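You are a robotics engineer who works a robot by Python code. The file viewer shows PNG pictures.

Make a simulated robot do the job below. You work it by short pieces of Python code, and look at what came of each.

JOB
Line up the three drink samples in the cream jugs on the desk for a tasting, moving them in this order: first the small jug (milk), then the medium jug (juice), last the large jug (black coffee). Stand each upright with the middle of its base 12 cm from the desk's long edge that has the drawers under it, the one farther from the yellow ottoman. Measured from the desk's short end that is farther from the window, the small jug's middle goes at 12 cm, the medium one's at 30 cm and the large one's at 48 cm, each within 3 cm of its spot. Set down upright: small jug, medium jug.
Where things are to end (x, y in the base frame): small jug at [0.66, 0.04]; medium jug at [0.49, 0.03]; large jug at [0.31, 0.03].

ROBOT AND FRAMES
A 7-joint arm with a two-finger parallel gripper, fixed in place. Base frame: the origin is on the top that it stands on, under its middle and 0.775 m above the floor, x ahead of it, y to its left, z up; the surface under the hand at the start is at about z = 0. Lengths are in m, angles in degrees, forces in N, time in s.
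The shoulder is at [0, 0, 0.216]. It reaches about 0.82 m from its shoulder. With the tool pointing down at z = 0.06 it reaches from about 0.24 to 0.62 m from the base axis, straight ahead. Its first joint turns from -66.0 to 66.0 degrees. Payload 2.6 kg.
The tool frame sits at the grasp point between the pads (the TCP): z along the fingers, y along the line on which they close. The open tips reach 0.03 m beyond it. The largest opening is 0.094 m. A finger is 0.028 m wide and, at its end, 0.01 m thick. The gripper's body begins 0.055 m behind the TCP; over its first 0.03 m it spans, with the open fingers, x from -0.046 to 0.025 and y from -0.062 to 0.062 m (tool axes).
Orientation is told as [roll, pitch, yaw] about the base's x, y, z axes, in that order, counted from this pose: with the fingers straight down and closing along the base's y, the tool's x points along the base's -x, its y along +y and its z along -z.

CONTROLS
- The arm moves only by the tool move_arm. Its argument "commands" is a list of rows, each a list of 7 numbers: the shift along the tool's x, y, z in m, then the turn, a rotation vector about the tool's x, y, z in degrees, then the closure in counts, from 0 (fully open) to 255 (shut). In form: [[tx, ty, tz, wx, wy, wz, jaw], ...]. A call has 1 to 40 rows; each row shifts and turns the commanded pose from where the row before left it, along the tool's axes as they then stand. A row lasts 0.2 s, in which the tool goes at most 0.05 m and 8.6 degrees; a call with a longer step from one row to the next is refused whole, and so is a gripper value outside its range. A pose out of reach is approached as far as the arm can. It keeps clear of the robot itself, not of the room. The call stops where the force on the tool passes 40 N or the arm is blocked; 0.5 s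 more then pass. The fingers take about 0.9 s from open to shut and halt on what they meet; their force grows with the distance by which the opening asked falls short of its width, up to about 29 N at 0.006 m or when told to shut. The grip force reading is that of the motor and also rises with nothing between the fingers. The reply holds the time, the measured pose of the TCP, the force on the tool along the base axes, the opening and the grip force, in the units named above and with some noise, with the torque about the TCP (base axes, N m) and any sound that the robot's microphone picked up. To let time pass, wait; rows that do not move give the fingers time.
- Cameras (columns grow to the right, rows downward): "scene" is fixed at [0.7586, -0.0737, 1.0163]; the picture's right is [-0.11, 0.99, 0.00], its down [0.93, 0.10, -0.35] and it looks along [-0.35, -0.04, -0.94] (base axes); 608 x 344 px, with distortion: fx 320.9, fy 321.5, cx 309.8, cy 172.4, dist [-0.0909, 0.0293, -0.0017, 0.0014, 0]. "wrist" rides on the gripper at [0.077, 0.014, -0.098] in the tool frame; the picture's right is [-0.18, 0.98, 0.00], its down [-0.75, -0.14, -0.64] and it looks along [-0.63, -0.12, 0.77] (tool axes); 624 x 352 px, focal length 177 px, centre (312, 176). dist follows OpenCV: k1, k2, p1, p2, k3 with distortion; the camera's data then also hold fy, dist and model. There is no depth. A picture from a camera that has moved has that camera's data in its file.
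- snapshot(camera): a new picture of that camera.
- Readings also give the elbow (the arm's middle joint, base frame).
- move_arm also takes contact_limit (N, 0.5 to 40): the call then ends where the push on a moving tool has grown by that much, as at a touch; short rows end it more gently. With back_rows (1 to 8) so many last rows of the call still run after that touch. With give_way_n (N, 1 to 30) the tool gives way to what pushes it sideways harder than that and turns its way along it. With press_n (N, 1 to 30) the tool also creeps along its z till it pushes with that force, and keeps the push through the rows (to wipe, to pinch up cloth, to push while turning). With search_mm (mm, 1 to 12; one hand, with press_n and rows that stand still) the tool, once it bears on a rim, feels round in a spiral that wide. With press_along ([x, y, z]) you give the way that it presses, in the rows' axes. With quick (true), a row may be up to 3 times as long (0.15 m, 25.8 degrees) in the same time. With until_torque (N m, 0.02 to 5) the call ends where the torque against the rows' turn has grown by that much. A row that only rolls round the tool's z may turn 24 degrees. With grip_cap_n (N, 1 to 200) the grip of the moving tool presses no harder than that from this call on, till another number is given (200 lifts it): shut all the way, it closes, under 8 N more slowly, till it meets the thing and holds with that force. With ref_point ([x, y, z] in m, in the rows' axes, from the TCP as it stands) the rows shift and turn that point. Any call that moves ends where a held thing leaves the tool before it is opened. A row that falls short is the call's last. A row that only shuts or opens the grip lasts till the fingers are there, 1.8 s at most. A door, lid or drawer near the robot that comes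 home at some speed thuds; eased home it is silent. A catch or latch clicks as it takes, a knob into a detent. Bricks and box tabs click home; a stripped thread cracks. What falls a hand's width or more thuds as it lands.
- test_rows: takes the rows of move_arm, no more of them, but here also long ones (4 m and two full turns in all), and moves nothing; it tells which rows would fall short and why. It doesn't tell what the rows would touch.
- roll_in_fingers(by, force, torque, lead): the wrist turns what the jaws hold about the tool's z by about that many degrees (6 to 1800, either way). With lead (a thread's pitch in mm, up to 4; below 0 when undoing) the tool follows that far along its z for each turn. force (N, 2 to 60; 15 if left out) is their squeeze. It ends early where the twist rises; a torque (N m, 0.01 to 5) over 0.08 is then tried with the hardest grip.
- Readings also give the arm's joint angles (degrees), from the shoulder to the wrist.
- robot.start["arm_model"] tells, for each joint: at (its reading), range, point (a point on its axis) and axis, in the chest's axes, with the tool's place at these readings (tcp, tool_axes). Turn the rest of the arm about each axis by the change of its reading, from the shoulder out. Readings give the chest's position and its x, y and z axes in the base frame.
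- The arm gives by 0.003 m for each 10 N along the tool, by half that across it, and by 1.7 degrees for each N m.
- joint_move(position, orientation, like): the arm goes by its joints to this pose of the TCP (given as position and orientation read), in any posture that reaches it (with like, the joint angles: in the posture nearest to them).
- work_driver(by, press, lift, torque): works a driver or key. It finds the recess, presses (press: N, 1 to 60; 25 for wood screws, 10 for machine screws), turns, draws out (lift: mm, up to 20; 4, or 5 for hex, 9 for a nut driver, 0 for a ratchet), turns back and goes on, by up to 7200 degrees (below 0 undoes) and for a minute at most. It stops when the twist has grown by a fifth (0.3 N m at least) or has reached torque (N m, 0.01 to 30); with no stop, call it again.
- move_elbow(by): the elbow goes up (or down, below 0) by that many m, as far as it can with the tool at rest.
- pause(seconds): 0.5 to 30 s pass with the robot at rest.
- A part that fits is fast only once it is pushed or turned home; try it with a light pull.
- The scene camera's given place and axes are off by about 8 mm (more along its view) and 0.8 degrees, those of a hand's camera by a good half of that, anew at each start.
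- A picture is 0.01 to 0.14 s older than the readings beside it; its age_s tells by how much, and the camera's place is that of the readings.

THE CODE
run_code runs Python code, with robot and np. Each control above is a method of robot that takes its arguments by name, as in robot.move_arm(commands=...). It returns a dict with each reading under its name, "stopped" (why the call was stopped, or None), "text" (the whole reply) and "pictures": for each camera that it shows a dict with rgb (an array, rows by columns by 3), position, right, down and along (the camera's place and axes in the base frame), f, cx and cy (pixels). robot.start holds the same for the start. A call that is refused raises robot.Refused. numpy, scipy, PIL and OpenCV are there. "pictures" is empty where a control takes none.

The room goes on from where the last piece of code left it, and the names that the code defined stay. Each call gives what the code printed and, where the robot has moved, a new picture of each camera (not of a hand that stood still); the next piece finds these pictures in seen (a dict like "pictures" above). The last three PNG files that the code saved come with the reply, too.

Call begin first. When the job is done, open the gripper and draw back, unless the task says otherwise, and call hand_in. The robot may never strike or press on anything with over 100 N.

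Request:
begin()

```text
The code runs in /workdir/runs/start0.
clock: 0.0
position: [0.3198, 0.1165, 0.2504]
orientation: [0.0, 0.0, 0.0]
wrist_force: [-0.5, -1.1, -0.4]
torque: [-0.01, -0.03, -0.02]
width: 0.0939
grip_force: 0.1
joint angles: [-19.5, 1.9, 0.4, 106.8, -24.5, 84.5, -4.5]
elbow: [0.0374, 0.0122, 0.5224]
chest position: [-0.0007, 0.0, 0.2161]
chest axes: [[1.0, 0.0, 0.0], [0.0, 1.0, 0.0], [0.0, 0.0, 1.0]]
at 0 s; pictures: scene, wrist
```

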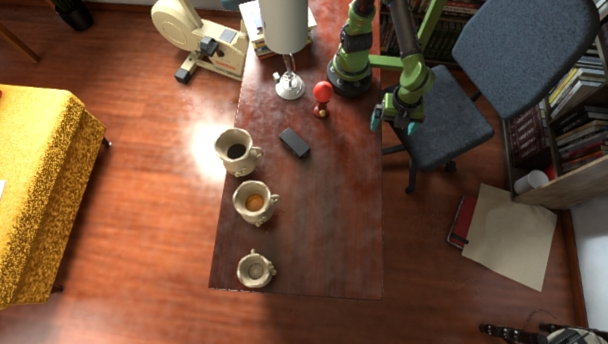

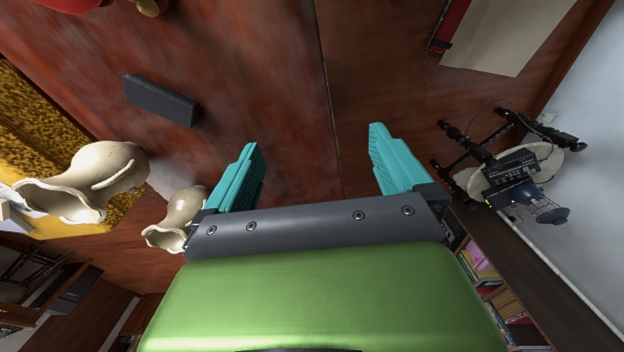

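```python
from PIL import Image
import cv2
s=robot.start
print(s.keys())
for k,v in s.items():
    if k not in('pictures',): print(k,v)
for c,p in s['pictures'].items():
    print(c,{k:(v if k!='rgb' else v.shape) for k,v in p.items()})
def up(rgb,name,box=None,k=3):
    im=Image.fromarray(np.asarray(rgb).astype(np.uint8))
    if box: im=im.crop(box)
    im=im.resize((im.width*k,im.height*k),Image.BICUBIC); im.save(name)
up(s['pictures']['scene']['rgb'],'a.png',(190,100,330,310),6)
up(s['pictures']['scene']['rgb'],'b.png',None,3)
up(s['pictures']['wrist']['rgb'],'c.png',None,3)
```

```text
dict_keys(['stopped', 'text', 'clock', 'position', 'orientation', 'wrist_force', 'torque', 'width', 'grip_force', 'joint angles', 'elbow', 'chest position', 'chest axes', 'pictures', 'arm_model'])
stopped None
text clock: 0.0
position: [0.3198, 0.1165, 0.2504]
orientation: [0.0, 0.0, 0.0]
wrist_force: [-0.5, -1.1, -0.4]
torque: [-0.01, -0.03, -0.02]
width: 0.0939
grip_force: 0.1
joint angles: [-19.5, 1.9, 0.4, 106.8, -24.5, 84.5, -4.5]
elbow: [0.0374, 0.0122, 0.5224]
chest position: [-0.0007, 0.0, 0.2161]
chest axes: [[1.0, 0.0, 0.0], [0.0, 1.0, 0.0], [0.0, 0.0, 1.0]]
clock 0.0
position [0.3198, 0.1165, 0.2504]
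orientation [0.0, 0.0, 0.0]
wrist_force [-0.5, -1.1, -0.4]
torque [-0.01, -0.03, -0.02]
width 0.0939
grip_force 0.1
joint angles [-19.5, 1.9, 0.4, 106.8, -24.5, 84.5, -4.5]
elbow [0.0374, 0.0122, 0.5224]
chest position [-0.0007, 0.0, 0.2161]
chest axes [[1.0, 0.0, 0.0], [0.0, 1.0, 0.0], [0.0, 0.0, 1.0]]
arm_model {'at': [-19.54, 1.92, 0.4, 106.84, -24.46, 84.53, -4.5], 'range': [[-64.0, 64.0], [-84.0, 118.0], [-147.0, 147.0], [2.0, 147.0], [-164.0, 164.0], [-164.0, 164.0], [-172.0, 172.0]], 'point': [[0.0, 0.0, -0.116], [0.0, 0.0, 0.0], [0.0029, 0.001, 0.093], [0.0359, 0.0129, 0.3089], [0.1326, 0.048, 0.3033], [0.3202, 0.1161, 0.2355], [0.3202, 0.1161, 0.1705]], 'axis': [[0.0, 0.0, -1.0], [-0.3344, 0.9424, 0.0], [0.0315, 0.0112, 0.9994], [-0.341, 0.9401, 0.0002], [0.8901, 0.3229, -0.3216], [0.068, 0.8633, -0.5001], [0.0, 0.0001, -1.0]], 'slides': [False, False, False, False, False, False, False], 'tcp': [0.3202, 0.1161, 0.0355], 'tool_axes': [[-1.0, 0.0, 0.0], [0.0, 1.0, 0.0001], [0.0, 0.0001, -1.0]]}
scene {'position': array([ 0.7586, -0.0737,  1.0163]), 'right': array([-0.1061,  0.9944,  0.    ]), 'down': array([ 0.9306,  0.0993, -0.3524]), 'along': array([-0.3504, -0.0374, -0.9359]), 'f': 320.9, 'cx': 309.8, 'cy': 172.4, 'fy': 321.5, 'dist': array([-0.0909,  0.0293, -0.0017,  0.0014,  0.    ]), 'model': 'radial', 'age_s': 0.089, 'rgb': (344, 608, 3)}
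wrist {'position': array([0.2431, 0.1302, 0.3499]), 'right': array([1.829e-01, 9.831e-01, 1.000e-04]), 'down': array([ 0.7534, -0.1402,  0.6424]), 'along': array([ 0.6316, -0.1175, -0.7663]), 'f': 177.1, 'cx': 312.0, 'cy': 176.0, 'age_s': 0.041, 'rgb': (352, 624, 3)}
at 0 s; pictures: a.png, b.png, c.png
```

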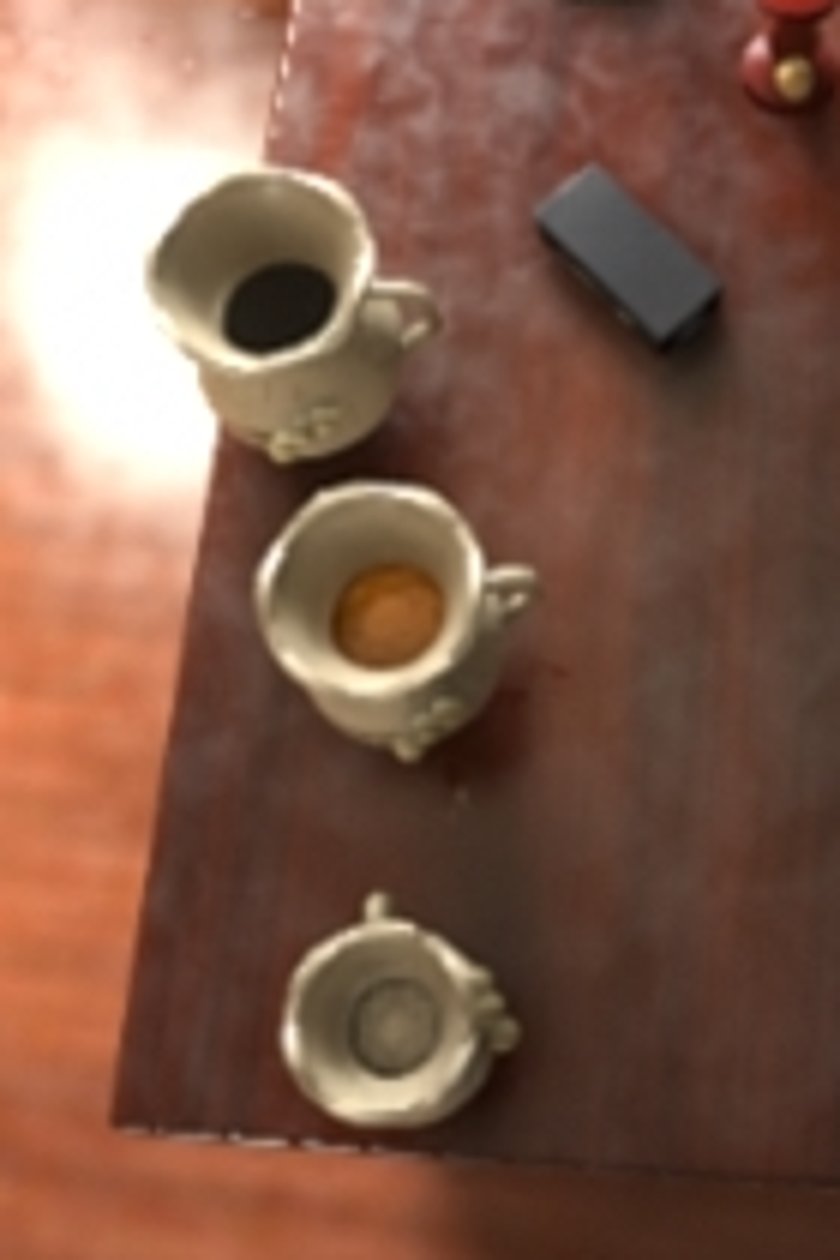

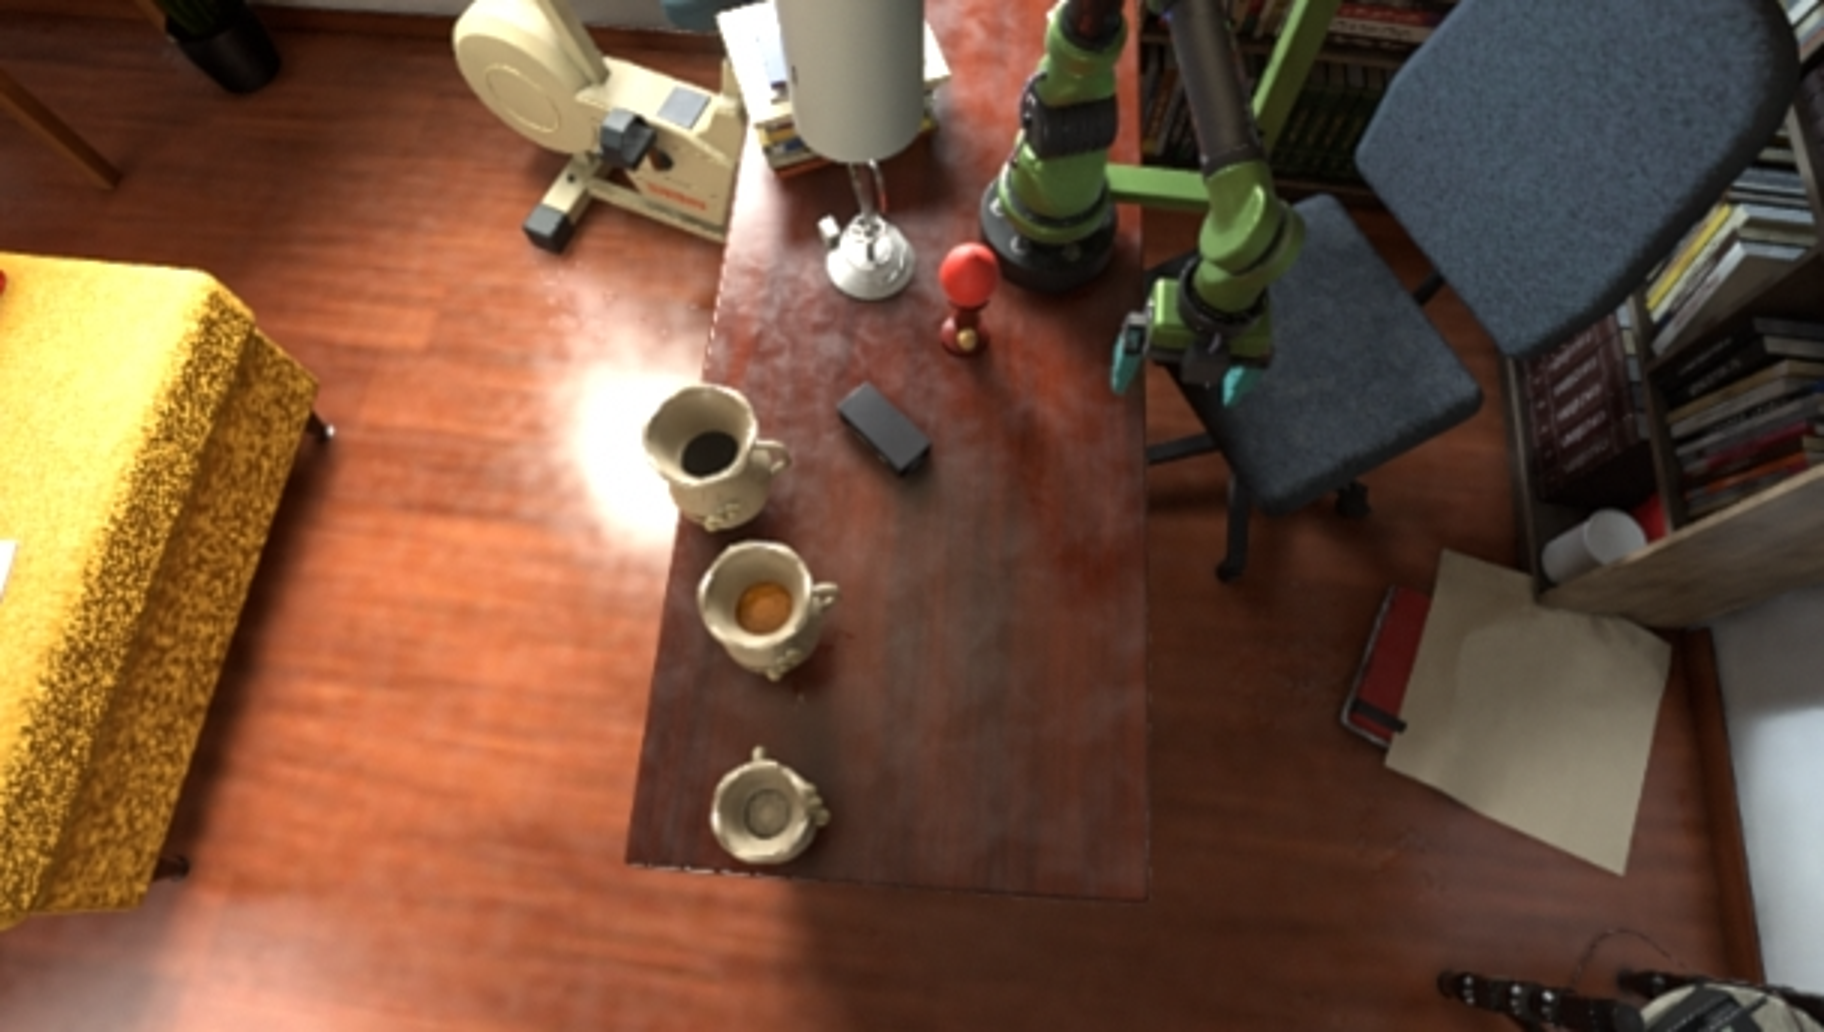

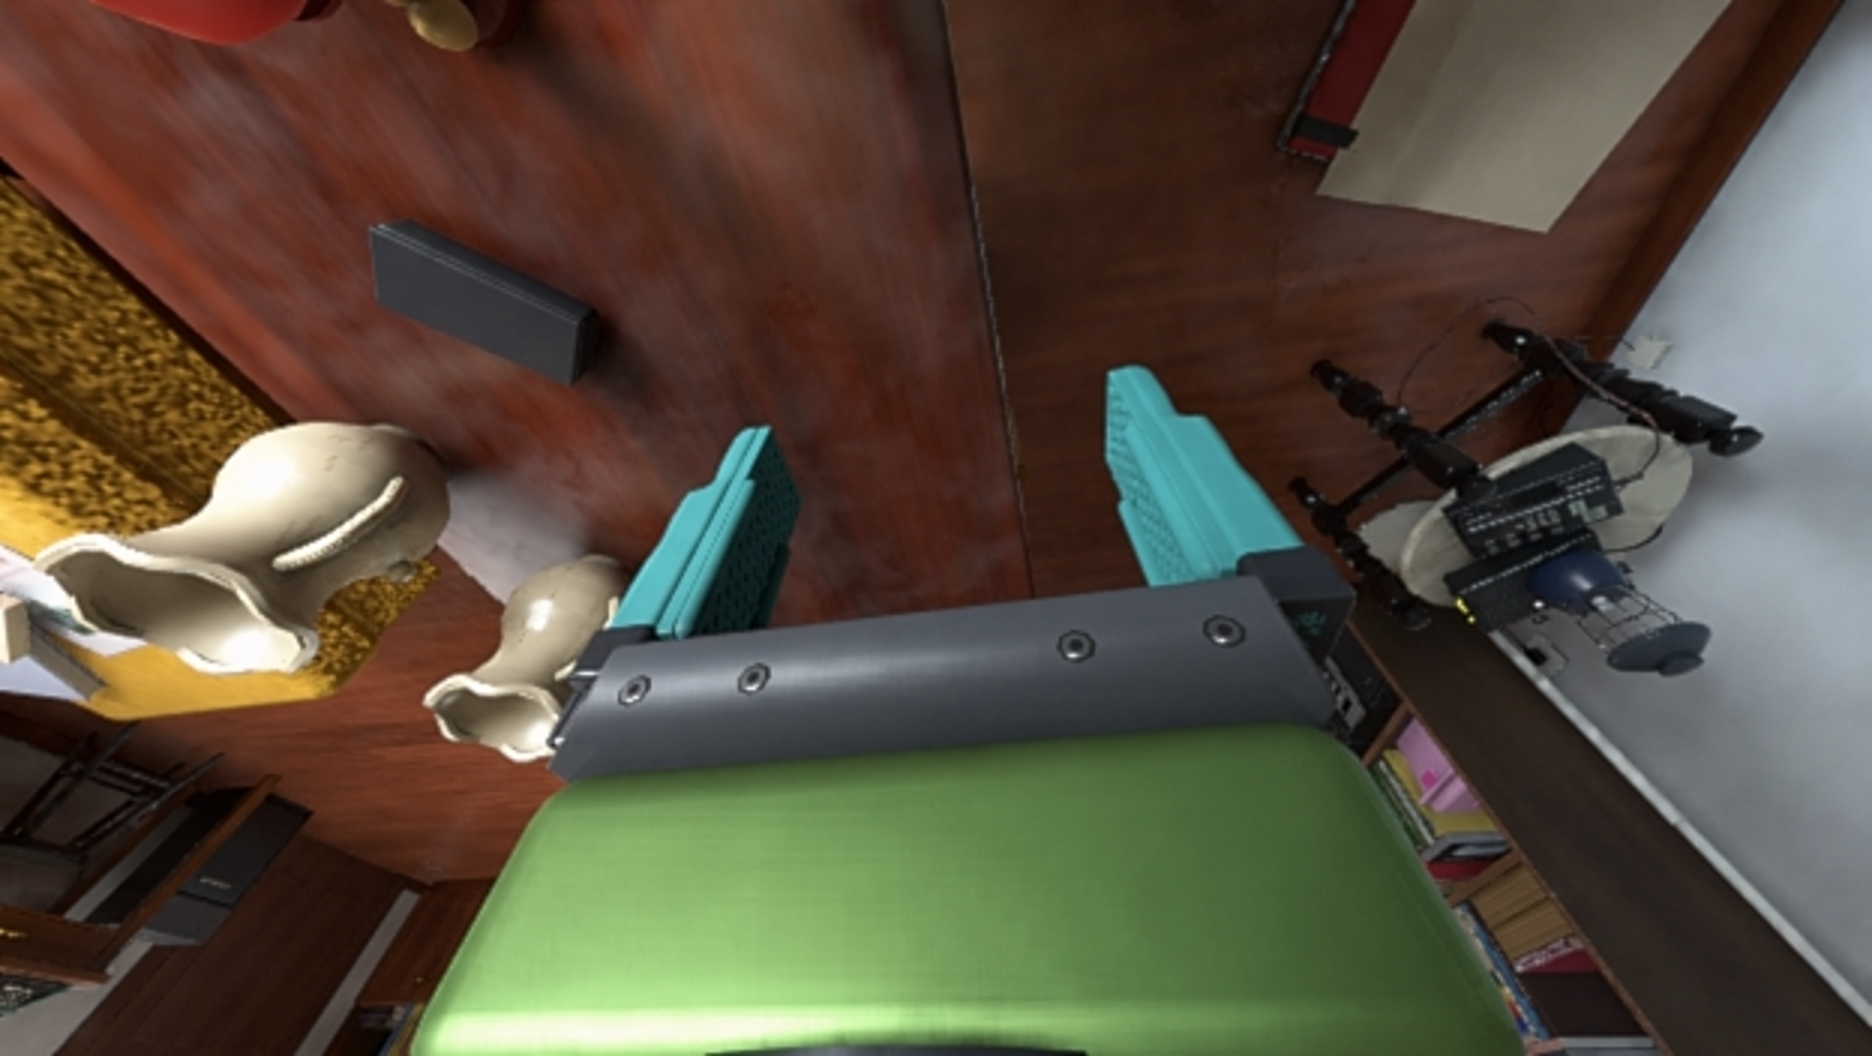

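```python
from scipy.spatial.transform import Rotation as Rot
np.set_printoptions(precision=4,suppress=True)
def ray(p,u,v):
    if 'dist' in p and p['dist'] is not None:
        K=np.array([[p['f'],0,p['cx']],[0,p.get('fy',p['f']),p['cy']],[0,0,1.]])
        x,y=cv2.undistortPoints(np.array([[[u,v]]],float),K,np.array(p['dist'],float))[0,0]
    else:
        x=(u-p['cx'])/p['f']; y=(v-p['cy'])/p['f']
    d=np.array(p['right'])*x+np.array(p['down'])*y+np.array(p['along'])
    return np.array(p['position']),d/np.linalg.norm(d)
def onz(p,u,v,z=0):
    o,d=ray(p,u,v); return o+d*(z-o[2])/d[2]
def proj(p,X):
    X=np.atleast_2d(X)-np.array(p['position'])
    c=np.stack([X@p['right'],X@p['down'],X@p['along']],1)
    x=c[:,0]/c[:,2]; y=c[:,1]/c[:,2]
    if 'dist' in p and p['dist'] is not None:
        k1,k2,p1,p2,k3=p['dist']; r2=x*x+y*y
        q=1+k1*r2+k2*r2**2+k3*r2**3
        x,y=x*q+2*p1*x*y+p2*(r2+2*x*x), y*q+p1*(r2+2*y*y)+2*p2*x*y
    return np.stack([p['cx']+p['f']*x,p['cy']+p.get('fy',p['f'])*y],1)
def tri(obs):
    A=np.zeros((3,3));b=np.zeros(3);rs=[]
    for p,u,v in obs:
        o,d=ray(p,u,v);M=np.eye(3)-np.outer(d,d);A+=M;b+=M@o;rs.append((o,M))
    X=np.linalg.solve(A,b)
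    return X,[round(float(np.linalg.norm(M@(X-o))),4) for o,M in rs]
S0=s['pictures']['scene'];W0=s['pictures']['wrist']
for n,(u,v) in dict(c1=(626/3,863/3),c2=(1147/3,899/3),e1=(1143/3,300/3),e2=(725/3,250/3),box=(885/3,430/3),red=(962/3,335/3),lamp=(868/3,260/3)).items():
    print(n,onz(S0,u,v))
for z in (0,0.05,.1,.15,.2):
    print(z,[onz(S0,190+u/6,100+v/6,z)[:2] for u,v in [(260,268),(372,587),(385,1022)]], [np.linalg.norm(onz(S0,190+u/6,100+v/6,z)-onz(S0,190+u2/6,100+v/6,z)).round(3) for u,u2,v in [(147,378,268),(256,488,587),(280,480,1022)]])
print(tri([(S0,190+260/6,100+268/6),(W0,175/3,600/3)]))
print(tri([(S0,190+372/6,100+587/6),(W0,495/3,718/3)]))
print(onz(W0,1010/3,460/3),onz(W0,945/3,10/3))
```

```text
c1 [ 0.7829 -0.3807  0.    ]
c2 [0.7596 0.1445 0.    ]
e1 [0.0639 0.1189 0.    ]
e2 [ 0.045 -0.412  0.   ]
box [ 0.2756 -0.1775  0.    ]
red [ 0.1387 -0.1     0.    ]
lamp [ 0.0422 -0.2282  0.    ]
0 [array([ 0.3033, -0.3931]), array([ 0.4874, -0.2945]), array([ 0.7153, -0.2503])] [np.float64(0.137), np.float64(0.128), np.float64(0.103)]
0.05 [array([ 0.3257, -0.3774]), array([ 0.5008, -0.2837]), array([ 0.7175, -0.2416])] [np.float64(0.13), np.float64(0.122), np.float64(0.098)]
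0.1 [array([ 0.3481, -0.3617]), array([ 0.5141, -0.2728]), array([ 0.7196, -0.2329])] [np.float64(0.124), np.float64(0.116), np.float64(0.093)]
0.15 [array([ 0.3705, -0.346 ]), array([ 0.5274, -0.2619]), array([ 0.7217, -0.2242])] [np.float64(0.117), np.float64(0.11), np.float64(0.088)]
0.2 [array([ 0.3929, -0.3302]), array([ 0.5408, -0.2511]), array([ 0.7238, -0.2155])] [np.float64(0.11), np.float64(0.103), np.float64(0.083)]
(array([ 0.3788, -0.3409,  0.1488]), [0.0091, 0.0091])
(array([ 0.5307, -0.2583,  0.1428]), [0.007, 0.007])
[0.4743 0.1456 0.    ] [0.218  0.1392 0.    ]
at 0 s; pictures: none, as the robot has not moved
```

```python
R0=np.diag([-1.,1,-1])
def Rof(o): return Rot.from_euler('xyz',o,degrees=True).as_matrix()@R0
def oof(R): return Rot.from_matrix(R@R0.T).as_euler('xyz',degrees=True)
ST={'p':np.array(s['position']),'R':Rof(s['orientation']),'jaw':0,'q':np.array(s['joint angles'])}
def upd(r):
    ST['p']=np.array(r['position']);ST['R']=Rof(r['orientation']);ST['q']=np.array(r['joint angles']);ST['r']=r
def rows_to(p0,Ra,p1,Rb,jaw,step=0.03,ang=6,ease=False,n=None):
    p0=np.array(p0,float);p1=np.array(p1,float)
    rv=Rot.from_matrix(Ra.T@Rb).as_rotvec()
    if n is None:
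        n=max(1,int(np.ceil(max(np.linalg.norm(p1-p0)/step,np.degrees(np.linalg.norm(rv))/ang)*(1.57 if ease else 1))))
    t=np.linspace(0,1,n+1)
    if ease: t=(1-np.cos(np.pi*t))/2
    rows=[]
    for a,b in zip(t[:-1],t[1:]):
        Rc=Ra@Rot.from_rotvec(rv*a).as_matrix()
        rows.append([*map(float,Rc.T@((p1-p0)*(b-a))),*map(float,np.degrees(rv*(b-a))),jaw])
    return rows
def show(r):
    print({k:r.get(k) for k in('stopped','clock','position','orientation','wrist_force','torque','width','grip_force','joint angles','elbow')})
    for l in r['text'].split('\n'):
        if not any(l.startswith(k) for k in('clock','position','orientation','wrist_force','torque','width','grip_force','joint angles','elbow','chest')): print('  >',l)
def go(p,R=None,jaw=None,step=0.03,ang=6,ease=False,n=None,quiet=False,**kw):
    if R is None:R=ST['R']
    if jaw is None:jaw=ST['jaw']
    ST['jaw']=jaw
    rows=rows_to(ST['p'],ST['R'],p,R,jaw,step,ang,ease,n)
    for i in range(0,len(rows),40):
        r=robot.move_arm(commands=rows[i:i+40],**kw);upd(r)
        if r['stopped']:break
    if not quiet or r['stopped']: show(r)
    return r
def test(p,R):
    rows=rows_to(ST['p'],ST['R'],p,R,ST['jaw'],0.05,8)
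    print(robot.test_rows(commands=rows)['text'])
AM=s['arm_model'];CH=np.array(s['chest position'])
def fk(q,full=False):
    T=np.eye(4);pts=[]
    for i in range(7):
        a=np.array(AM['axis'][i]);a=a/np.linalg.norm(a);pt=np.array(AM['point'][i])
        pts.append(T[:3,:3]@pt+T[:3,3]+CH)
        Rm=Rot.from_rotvec(a*np.radians(q[i]-AM['at'][i])).as_matrix()
        M=np.eye(4);M[:3,:3]=Rm;M[:3,3]=pt-Rm@pt;T=T@M
    p=T[:3,:3]@np.array(AM['tcp'])+T[:3,3]+CH
    R=T[:3,:3]@np.array(AM['tool_axes']).T
    return (p,R,np.array(pts)) if full else (p,R)
print(fk(np.zeros(7),True))
VIEWS=[]
def grab(name=None,k=3):
    p=robot.snapshot(camera='wrist')['pictures']['wrist'];VIEWS.append(p)
    if name: up(p['rgb'],name,None,k)
    return p
test([0.42,-0.12,0.27],Rof([0,-15,-50]))
r=go([0.42,-0.12,0.27],Rof([0,-15,-50]))
print(fk(ST['q']))
grab('a.png');
```

```text
(array([-0.0007,  0.    ,  1.0361]), array([[ 1.    , -0.    , -0.    ],
       [ 0.    ,  1.    ,  0.0001],
       [ 0.    , -0.0001,  1.    ]]), array([[-0.0007,  0.    ,  0.1001],
       [-0.0007,  0.    ,  0.2161],
       [-0.0008, -0.    ,  0.3092],
       [ 0.0271, -0.    ,  0.5261],
       [-0.0007, -0.    ,  0.6253],
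       [-0.0007,  0.    ,  0.8361],
       [-0.0007,  0.    ,  0.9011]]))
every row is in reach
{'stopped': None, 'clock': 2.3, 'position': [0.4212, -0.1223, 0.2707], 'orientation': [0.0, -15.0, -50.0], 'wrist_force': [0.8, 0.1, -0.8], 'torque': [0.02, -0.03, 0.0], 'width': 0.0939, 'grip_force': 0.0, 'joint angles': [-2.2, 11.9, -16.4, 92.9, -27.2, 75.1, 17.6], 'elbow': [0.0896, -0.0031, 0.5116]}
  > joints allow a turn about the tool's z of: [160.0, -190.0]
(array([ 0.4203, -0.1205,  0.271 ]), array([[-0.6211,  0.766 ,  0.1659],
       [ 0.7398,  0.6429, -0.1983],
       [-0.2585, -0.0004, -0.966 ]]))
at 2 s; pictures: scene, wrist, a.png
```

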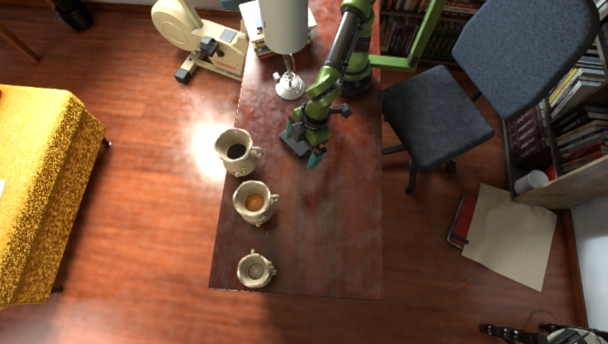

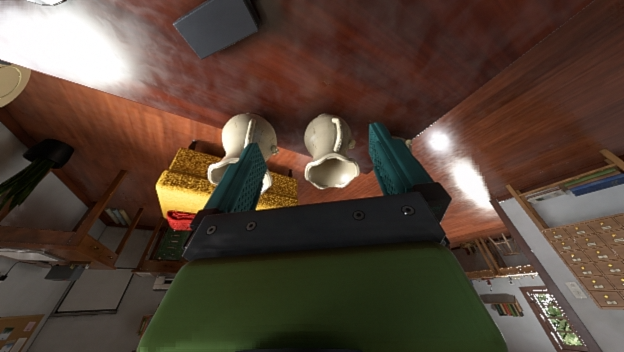

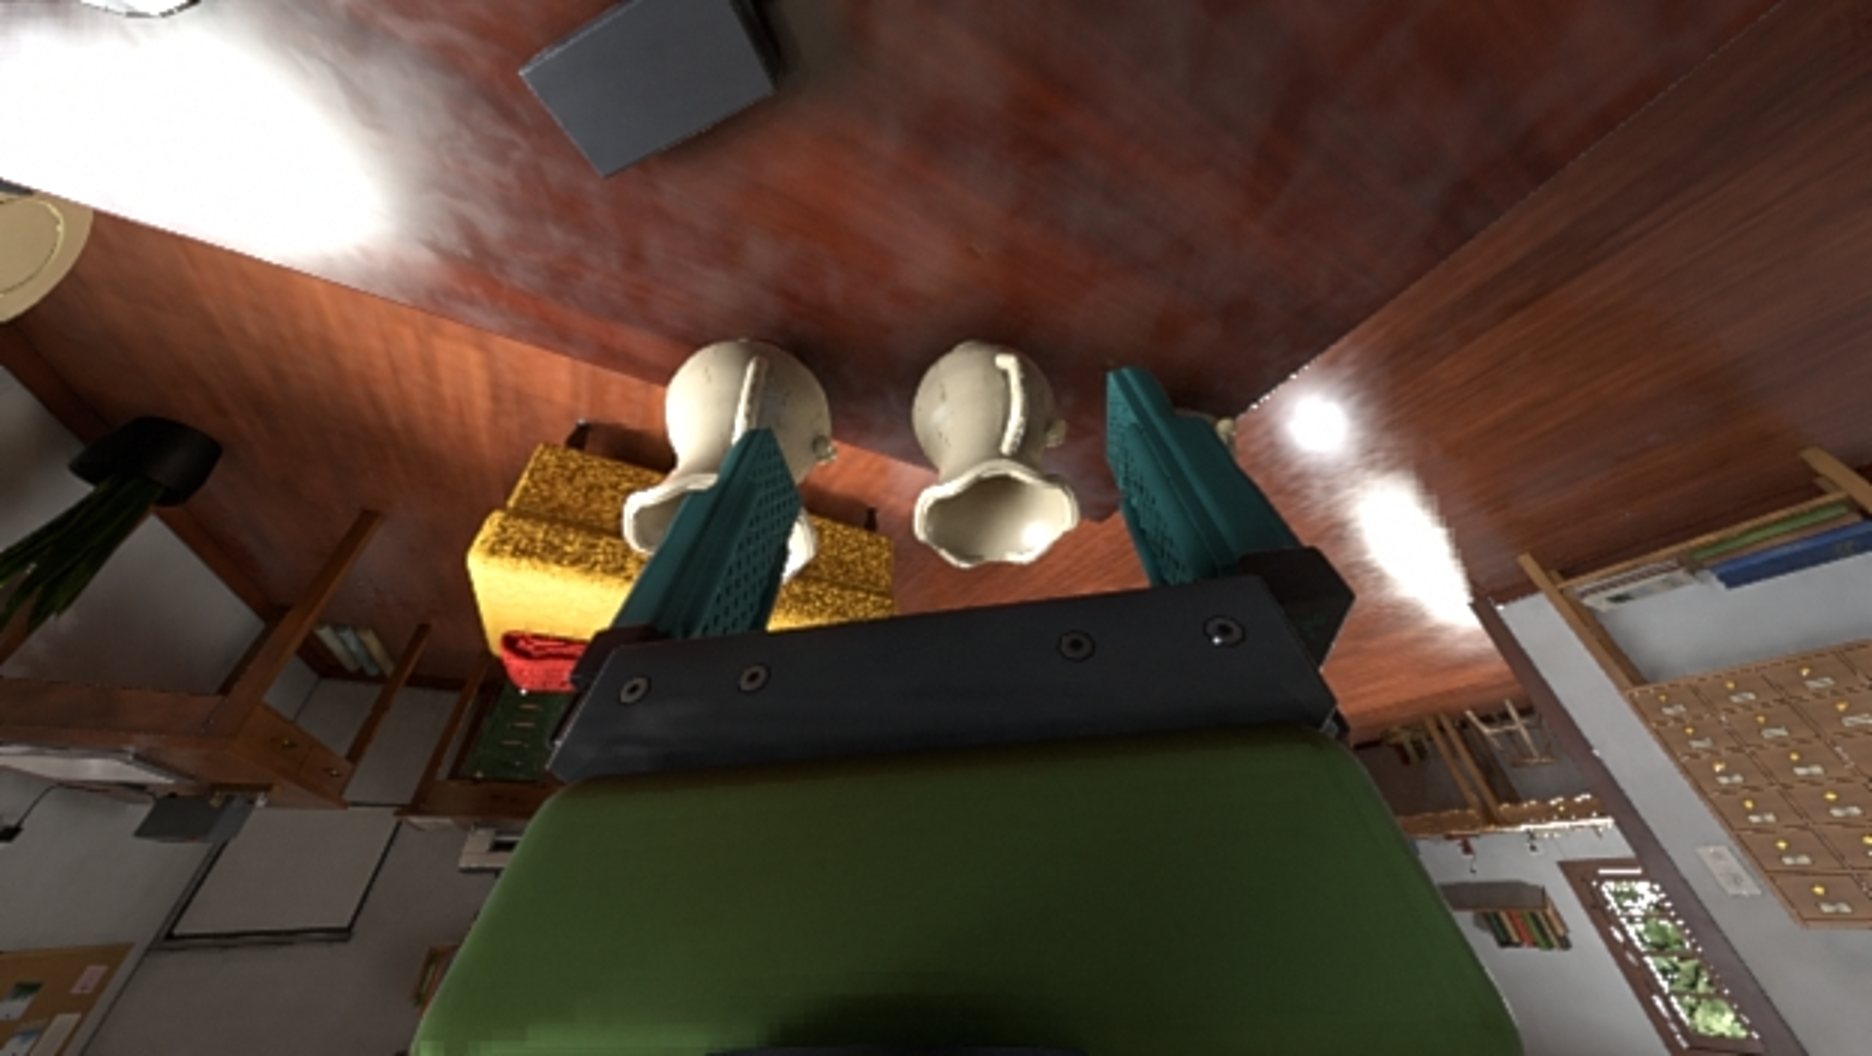

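```python
test([0.56,-0.05,0.22],Rof([0,-55,-45]))
r=go([0.56,-0.05,0.22],Rof([0,-55,-45]))
grab();
r=go([0.60,-0.08,0.12],Rof([0,-55,-45]))
p=grab('a.png');
up(np.rot90(p['rgb'],2),'b.png',(150,130,480,300),5)
```

```text
every row is in reach
{'stopped': None, 'clock': 4.2, 'position': [0.56, -0.0487, 0.2187], 'orientation': [-0.5, -55.1, -44.4], 'wrist_force': [0.2, -0.4, 0.5], 'torque': [-0.01, -0.01, 0.03], 'width': 0.0939, 'grip_force': 0.1, 'joint angles': [-29.3, 30.8, -27.8, 93.8, -66.1, 40.5, 84.2], 'elbow': [0.162, 0.0764, 0.4698]}
  > joints allow a turn about the tool's z of: [180.0, -260.0]
{'stopped': None, 'clock': 5.3, 'position': [0.6011, -0.0782, 0.1191], 'orientation': [0.8, -54.9, -46.0], 'wrist_force': [0.8, -0.4, -0.4], 'torque': [0.02, 0.0, -0.03], 'width': 0.0939, 'grip_force': 0.0, 'joint angles': [-24.2, 47.9, -29.4, 87.3, -66.8, 28.8, 98.9], 'elbow': [0.2287, 0.0883, 0.4064]}
  > joints allow a turn about the tool's z of: [170.0, -270.0]
at 5 s; pictures: scene, wrist, a.png, b.png
```

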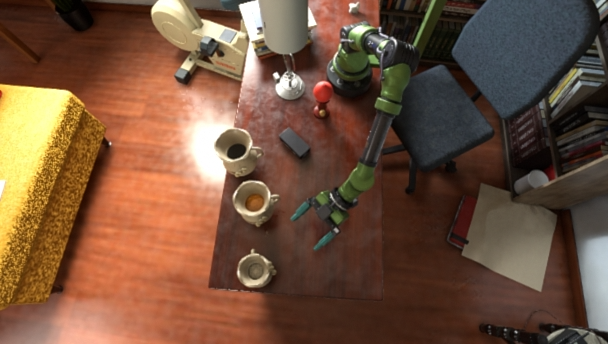

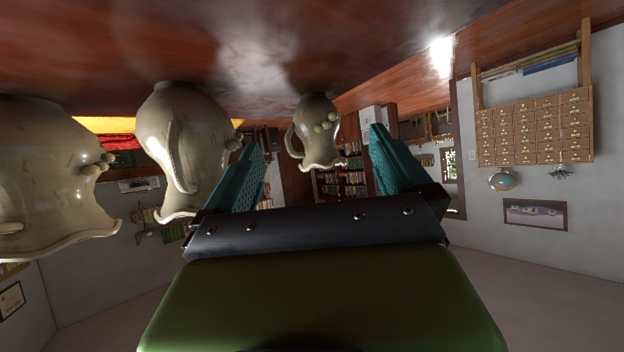

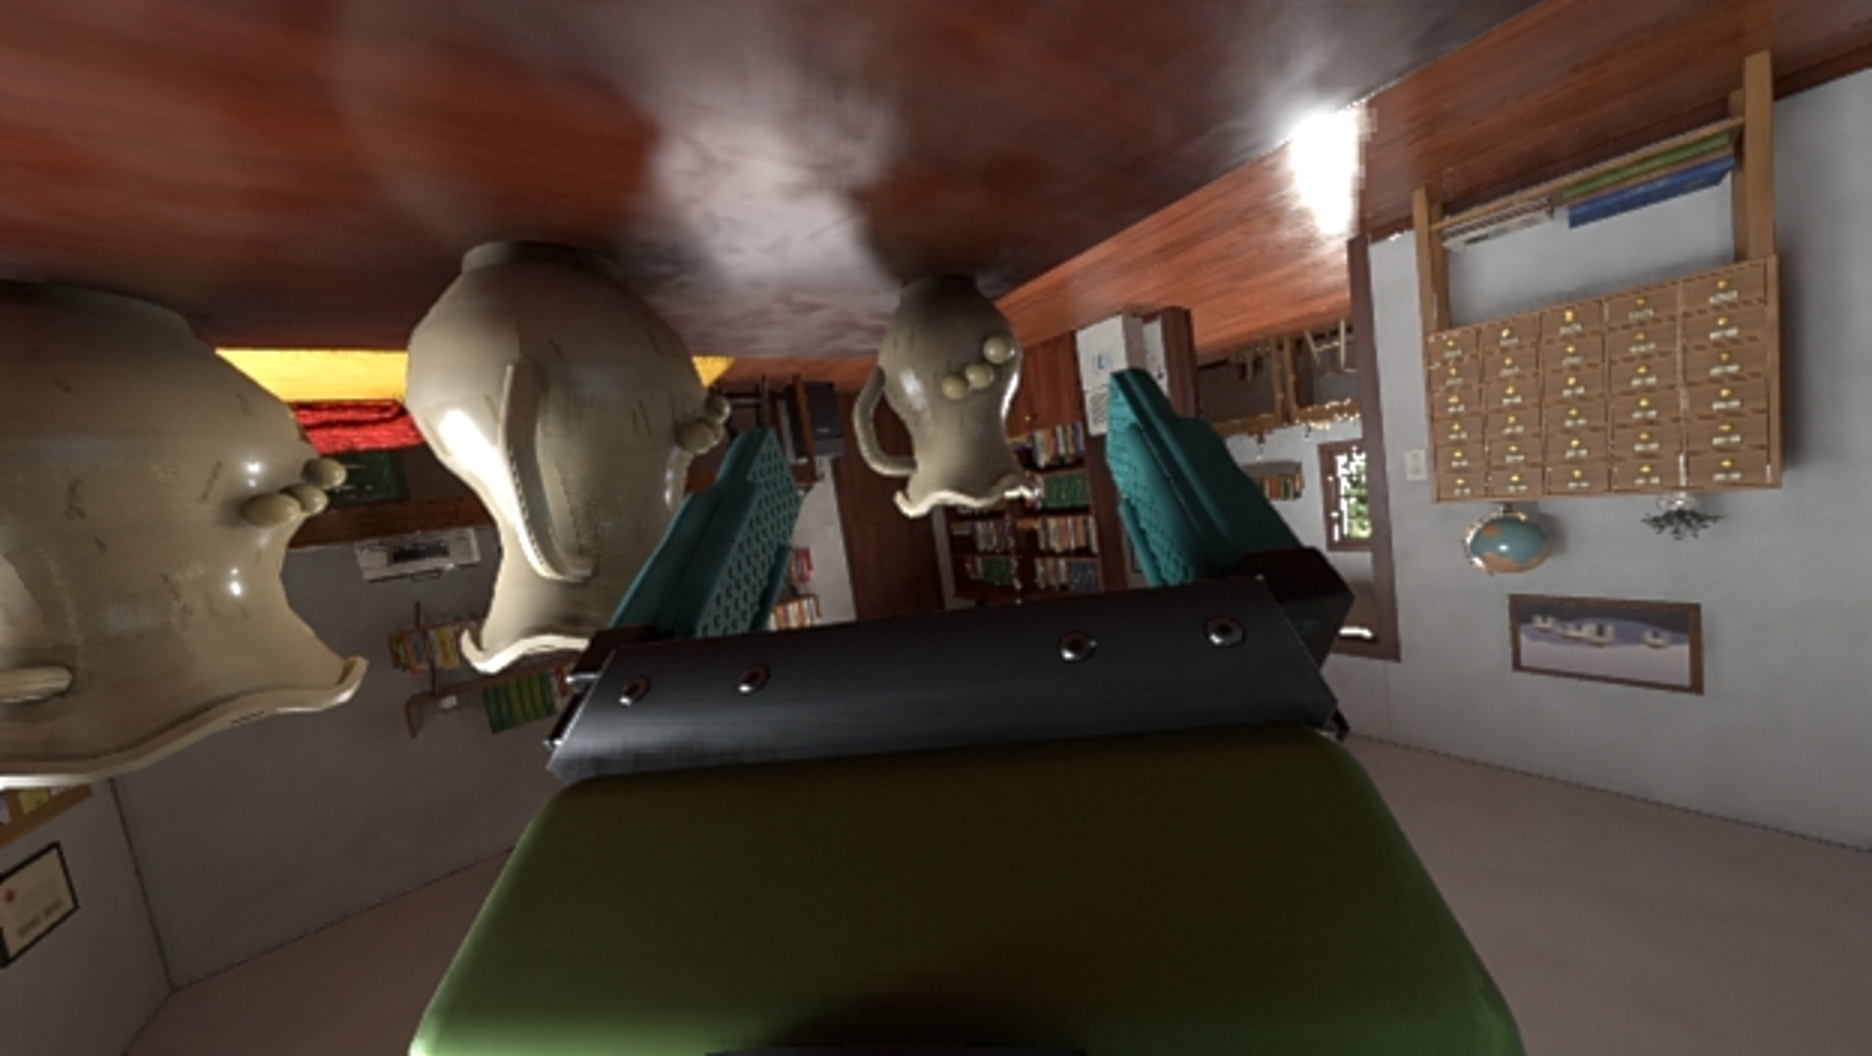

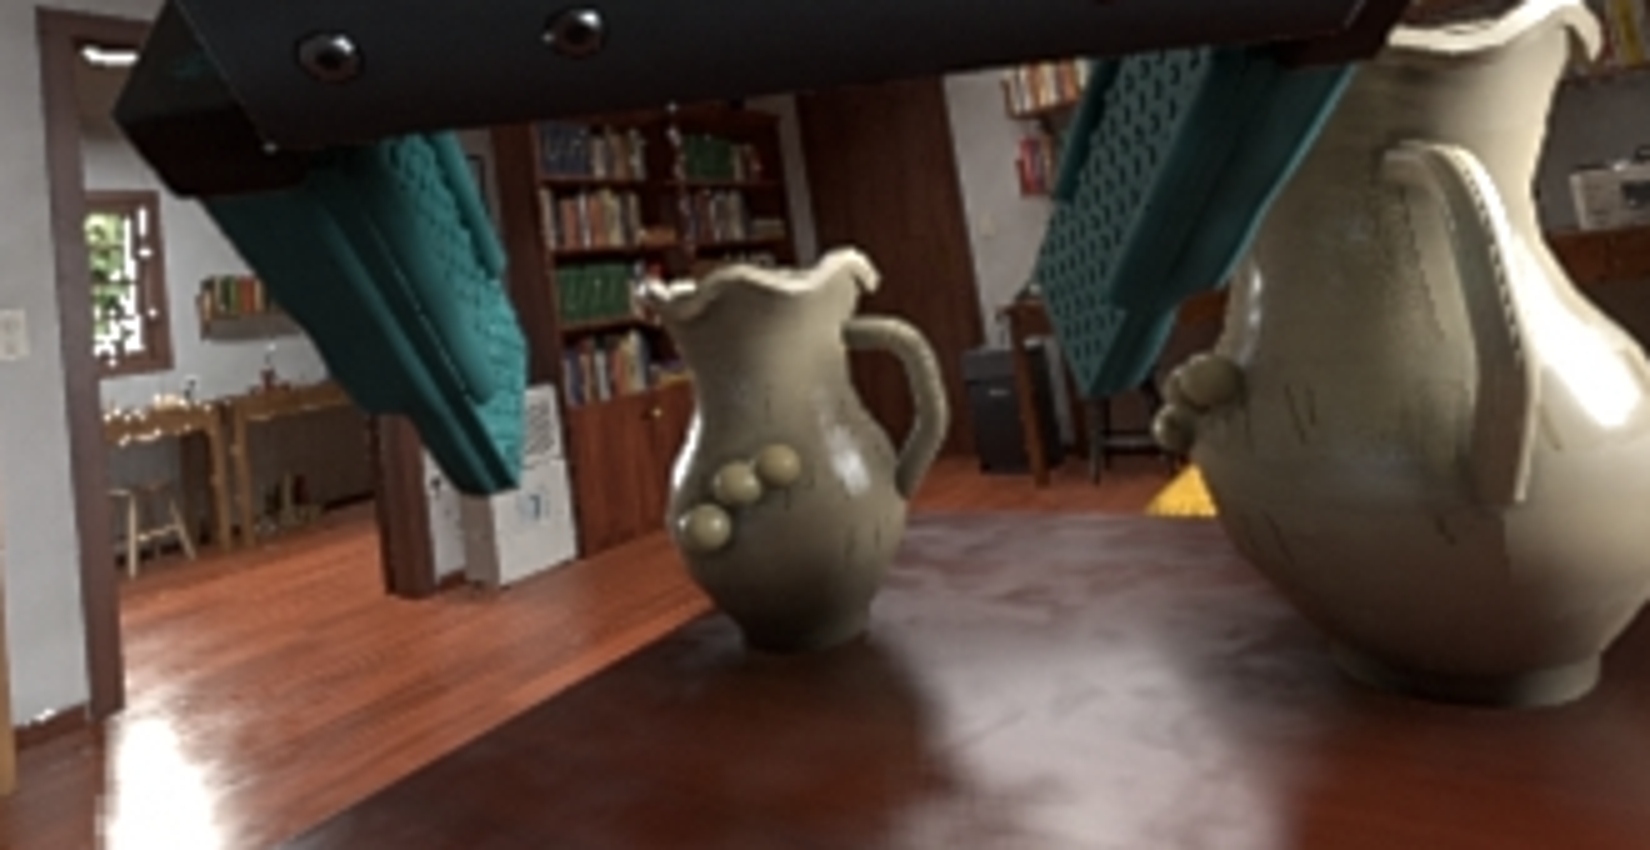

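```python
from PIL import ImageDraw
def sample(p,X):
    sh=X.shape[:2]
    uv=proj(p,X.reshape(-1,3)).reshape(*sh,2).astype(np.float32)
    return cv2.remap(np.asarray(p['rgb']).astype(np.uint8),uv[...,0]-0.5,uv[...,1]-0.5,cv2.INTER_CUBIC)
def side(p,c,half=0.1,zr=(-0.02,0.2),k=3500,gain=1.0):
    c=np.array(c,float);d=c-np.array(p['position'])[:2];d/=np.linalg.norm(d);rt=np.array([d[1],-d[0]])
    a=np.arange(-half,half,1/k);z=np.arange(zr[1],zr[0],-1/k)
    A,Z=np.meshgrid(a,z);X=np.stack([c[0]+A*rt[0],c[1]+A*rt[1],Z],-1)
    im=Image.fromarray(np.clip(sample(p,X)*gain,0,255).astype(np.uint8));dr=ImageDraw.Draw(im,'RGBA')
    for t in np.arange(-half,half+1e-6,0.02):
        u=(t+half)*k;dr.line([(u,0),(u,im.height)],fill=(0,255,255,150 if abs(t)<1e-6 else 60));dr.text((u+2,2),'%d'%round(t*1000),fill=(255,255,0,255))
    for t in np.arange(zr[0],zr[1],0.02):
        v=(zr[1]-t)*k;dr.line([(0,v),(im.width,v)],fill=(0,255,255,60));dr.text((2,v-11),'%d'%round(t*1000),fill=(255,255,0,255))
    print('cam',np.array(p['position']),'dist',np.linalg.norm(c-np.array(p['position'])[:2]).round(3),'right',rt)
    return im
def top(p,c,z,half=0.1,k=3500,gain=1.0):
    a=np.arange(-half,half,1/k);A,B=np.meshgrid(a,a)
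    X=np.stack([c[0]+B,c[1]+A,np.full_like(A,z)],-1)
    im=Image.fromarray(np.clip(sample(p,X)*gain,0,255).astype(np.uint8));dr=ImageDraw.Draw(im,'RGBA')
    for t in np.arange(-half,half+1e-6,0.02):
        u=(t+half)*k;f=(0,255,255,150 if abs(t)<1e-6 else 60)
        dr.line([(u,0),(u,im.height)],fill=f);dr.line([(0,u),(im.width,u)],fill=f)
        dr.text((u+2,2),'%d'%round((c[1]+t)*1000),fill=(255,255,0,255));dr.text((2,u+2),'%d'%round((c[0]+t)*1000),fill=(255,255,0,255))
    return im
def cat(ims,name):
    W=sum(i.width for i in ims);H=max(i.height for i in ims);o=Image.new('RGB',(W,H));x=0
    for i in ims:o.paste(i,(x,0));x+=i.width
    o.save(name)
J={'s':[0.721,-0.228],'m':[0.527,-0.26],'l':[0.375,-0.342]}
cat([side(VIEWS[2],J[j],k=3000,gain=1.4) for j in 'sml'],'a.png')
cat([side(VIEWS[1],J[j],k=3000,gain=1.4) for j in 'sml'],'b.png')
cat([top(S0,J[j],z,k=3000) for j,z in zip('sml',(.125,.15,.16))],'c.png')
```

```text
cam [0.5249 0.0203 0.1133] dist 0.316 right [-0.7848 -0.6198]
cam [0.5249 0.0203 0.1133] dist 0.28 right [-1.     -0.0075]
cam [0.5249 0.0203 0.1133] dist 0.392 right [-0.924   0.3823]
cam [0.4825 0.0495 0.2129] dist 0.366 right [-0.7584 -0.6518]
cam [0.4825 0.0495 0.2129] dist 0.313 right [-0.9898 -0.1423]
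cam [0.4825 0.0495 0.2129] dist 0.406 right [-0.9643  0.2648]
at 5 s; pictures: a.png, b.png, c.png
```

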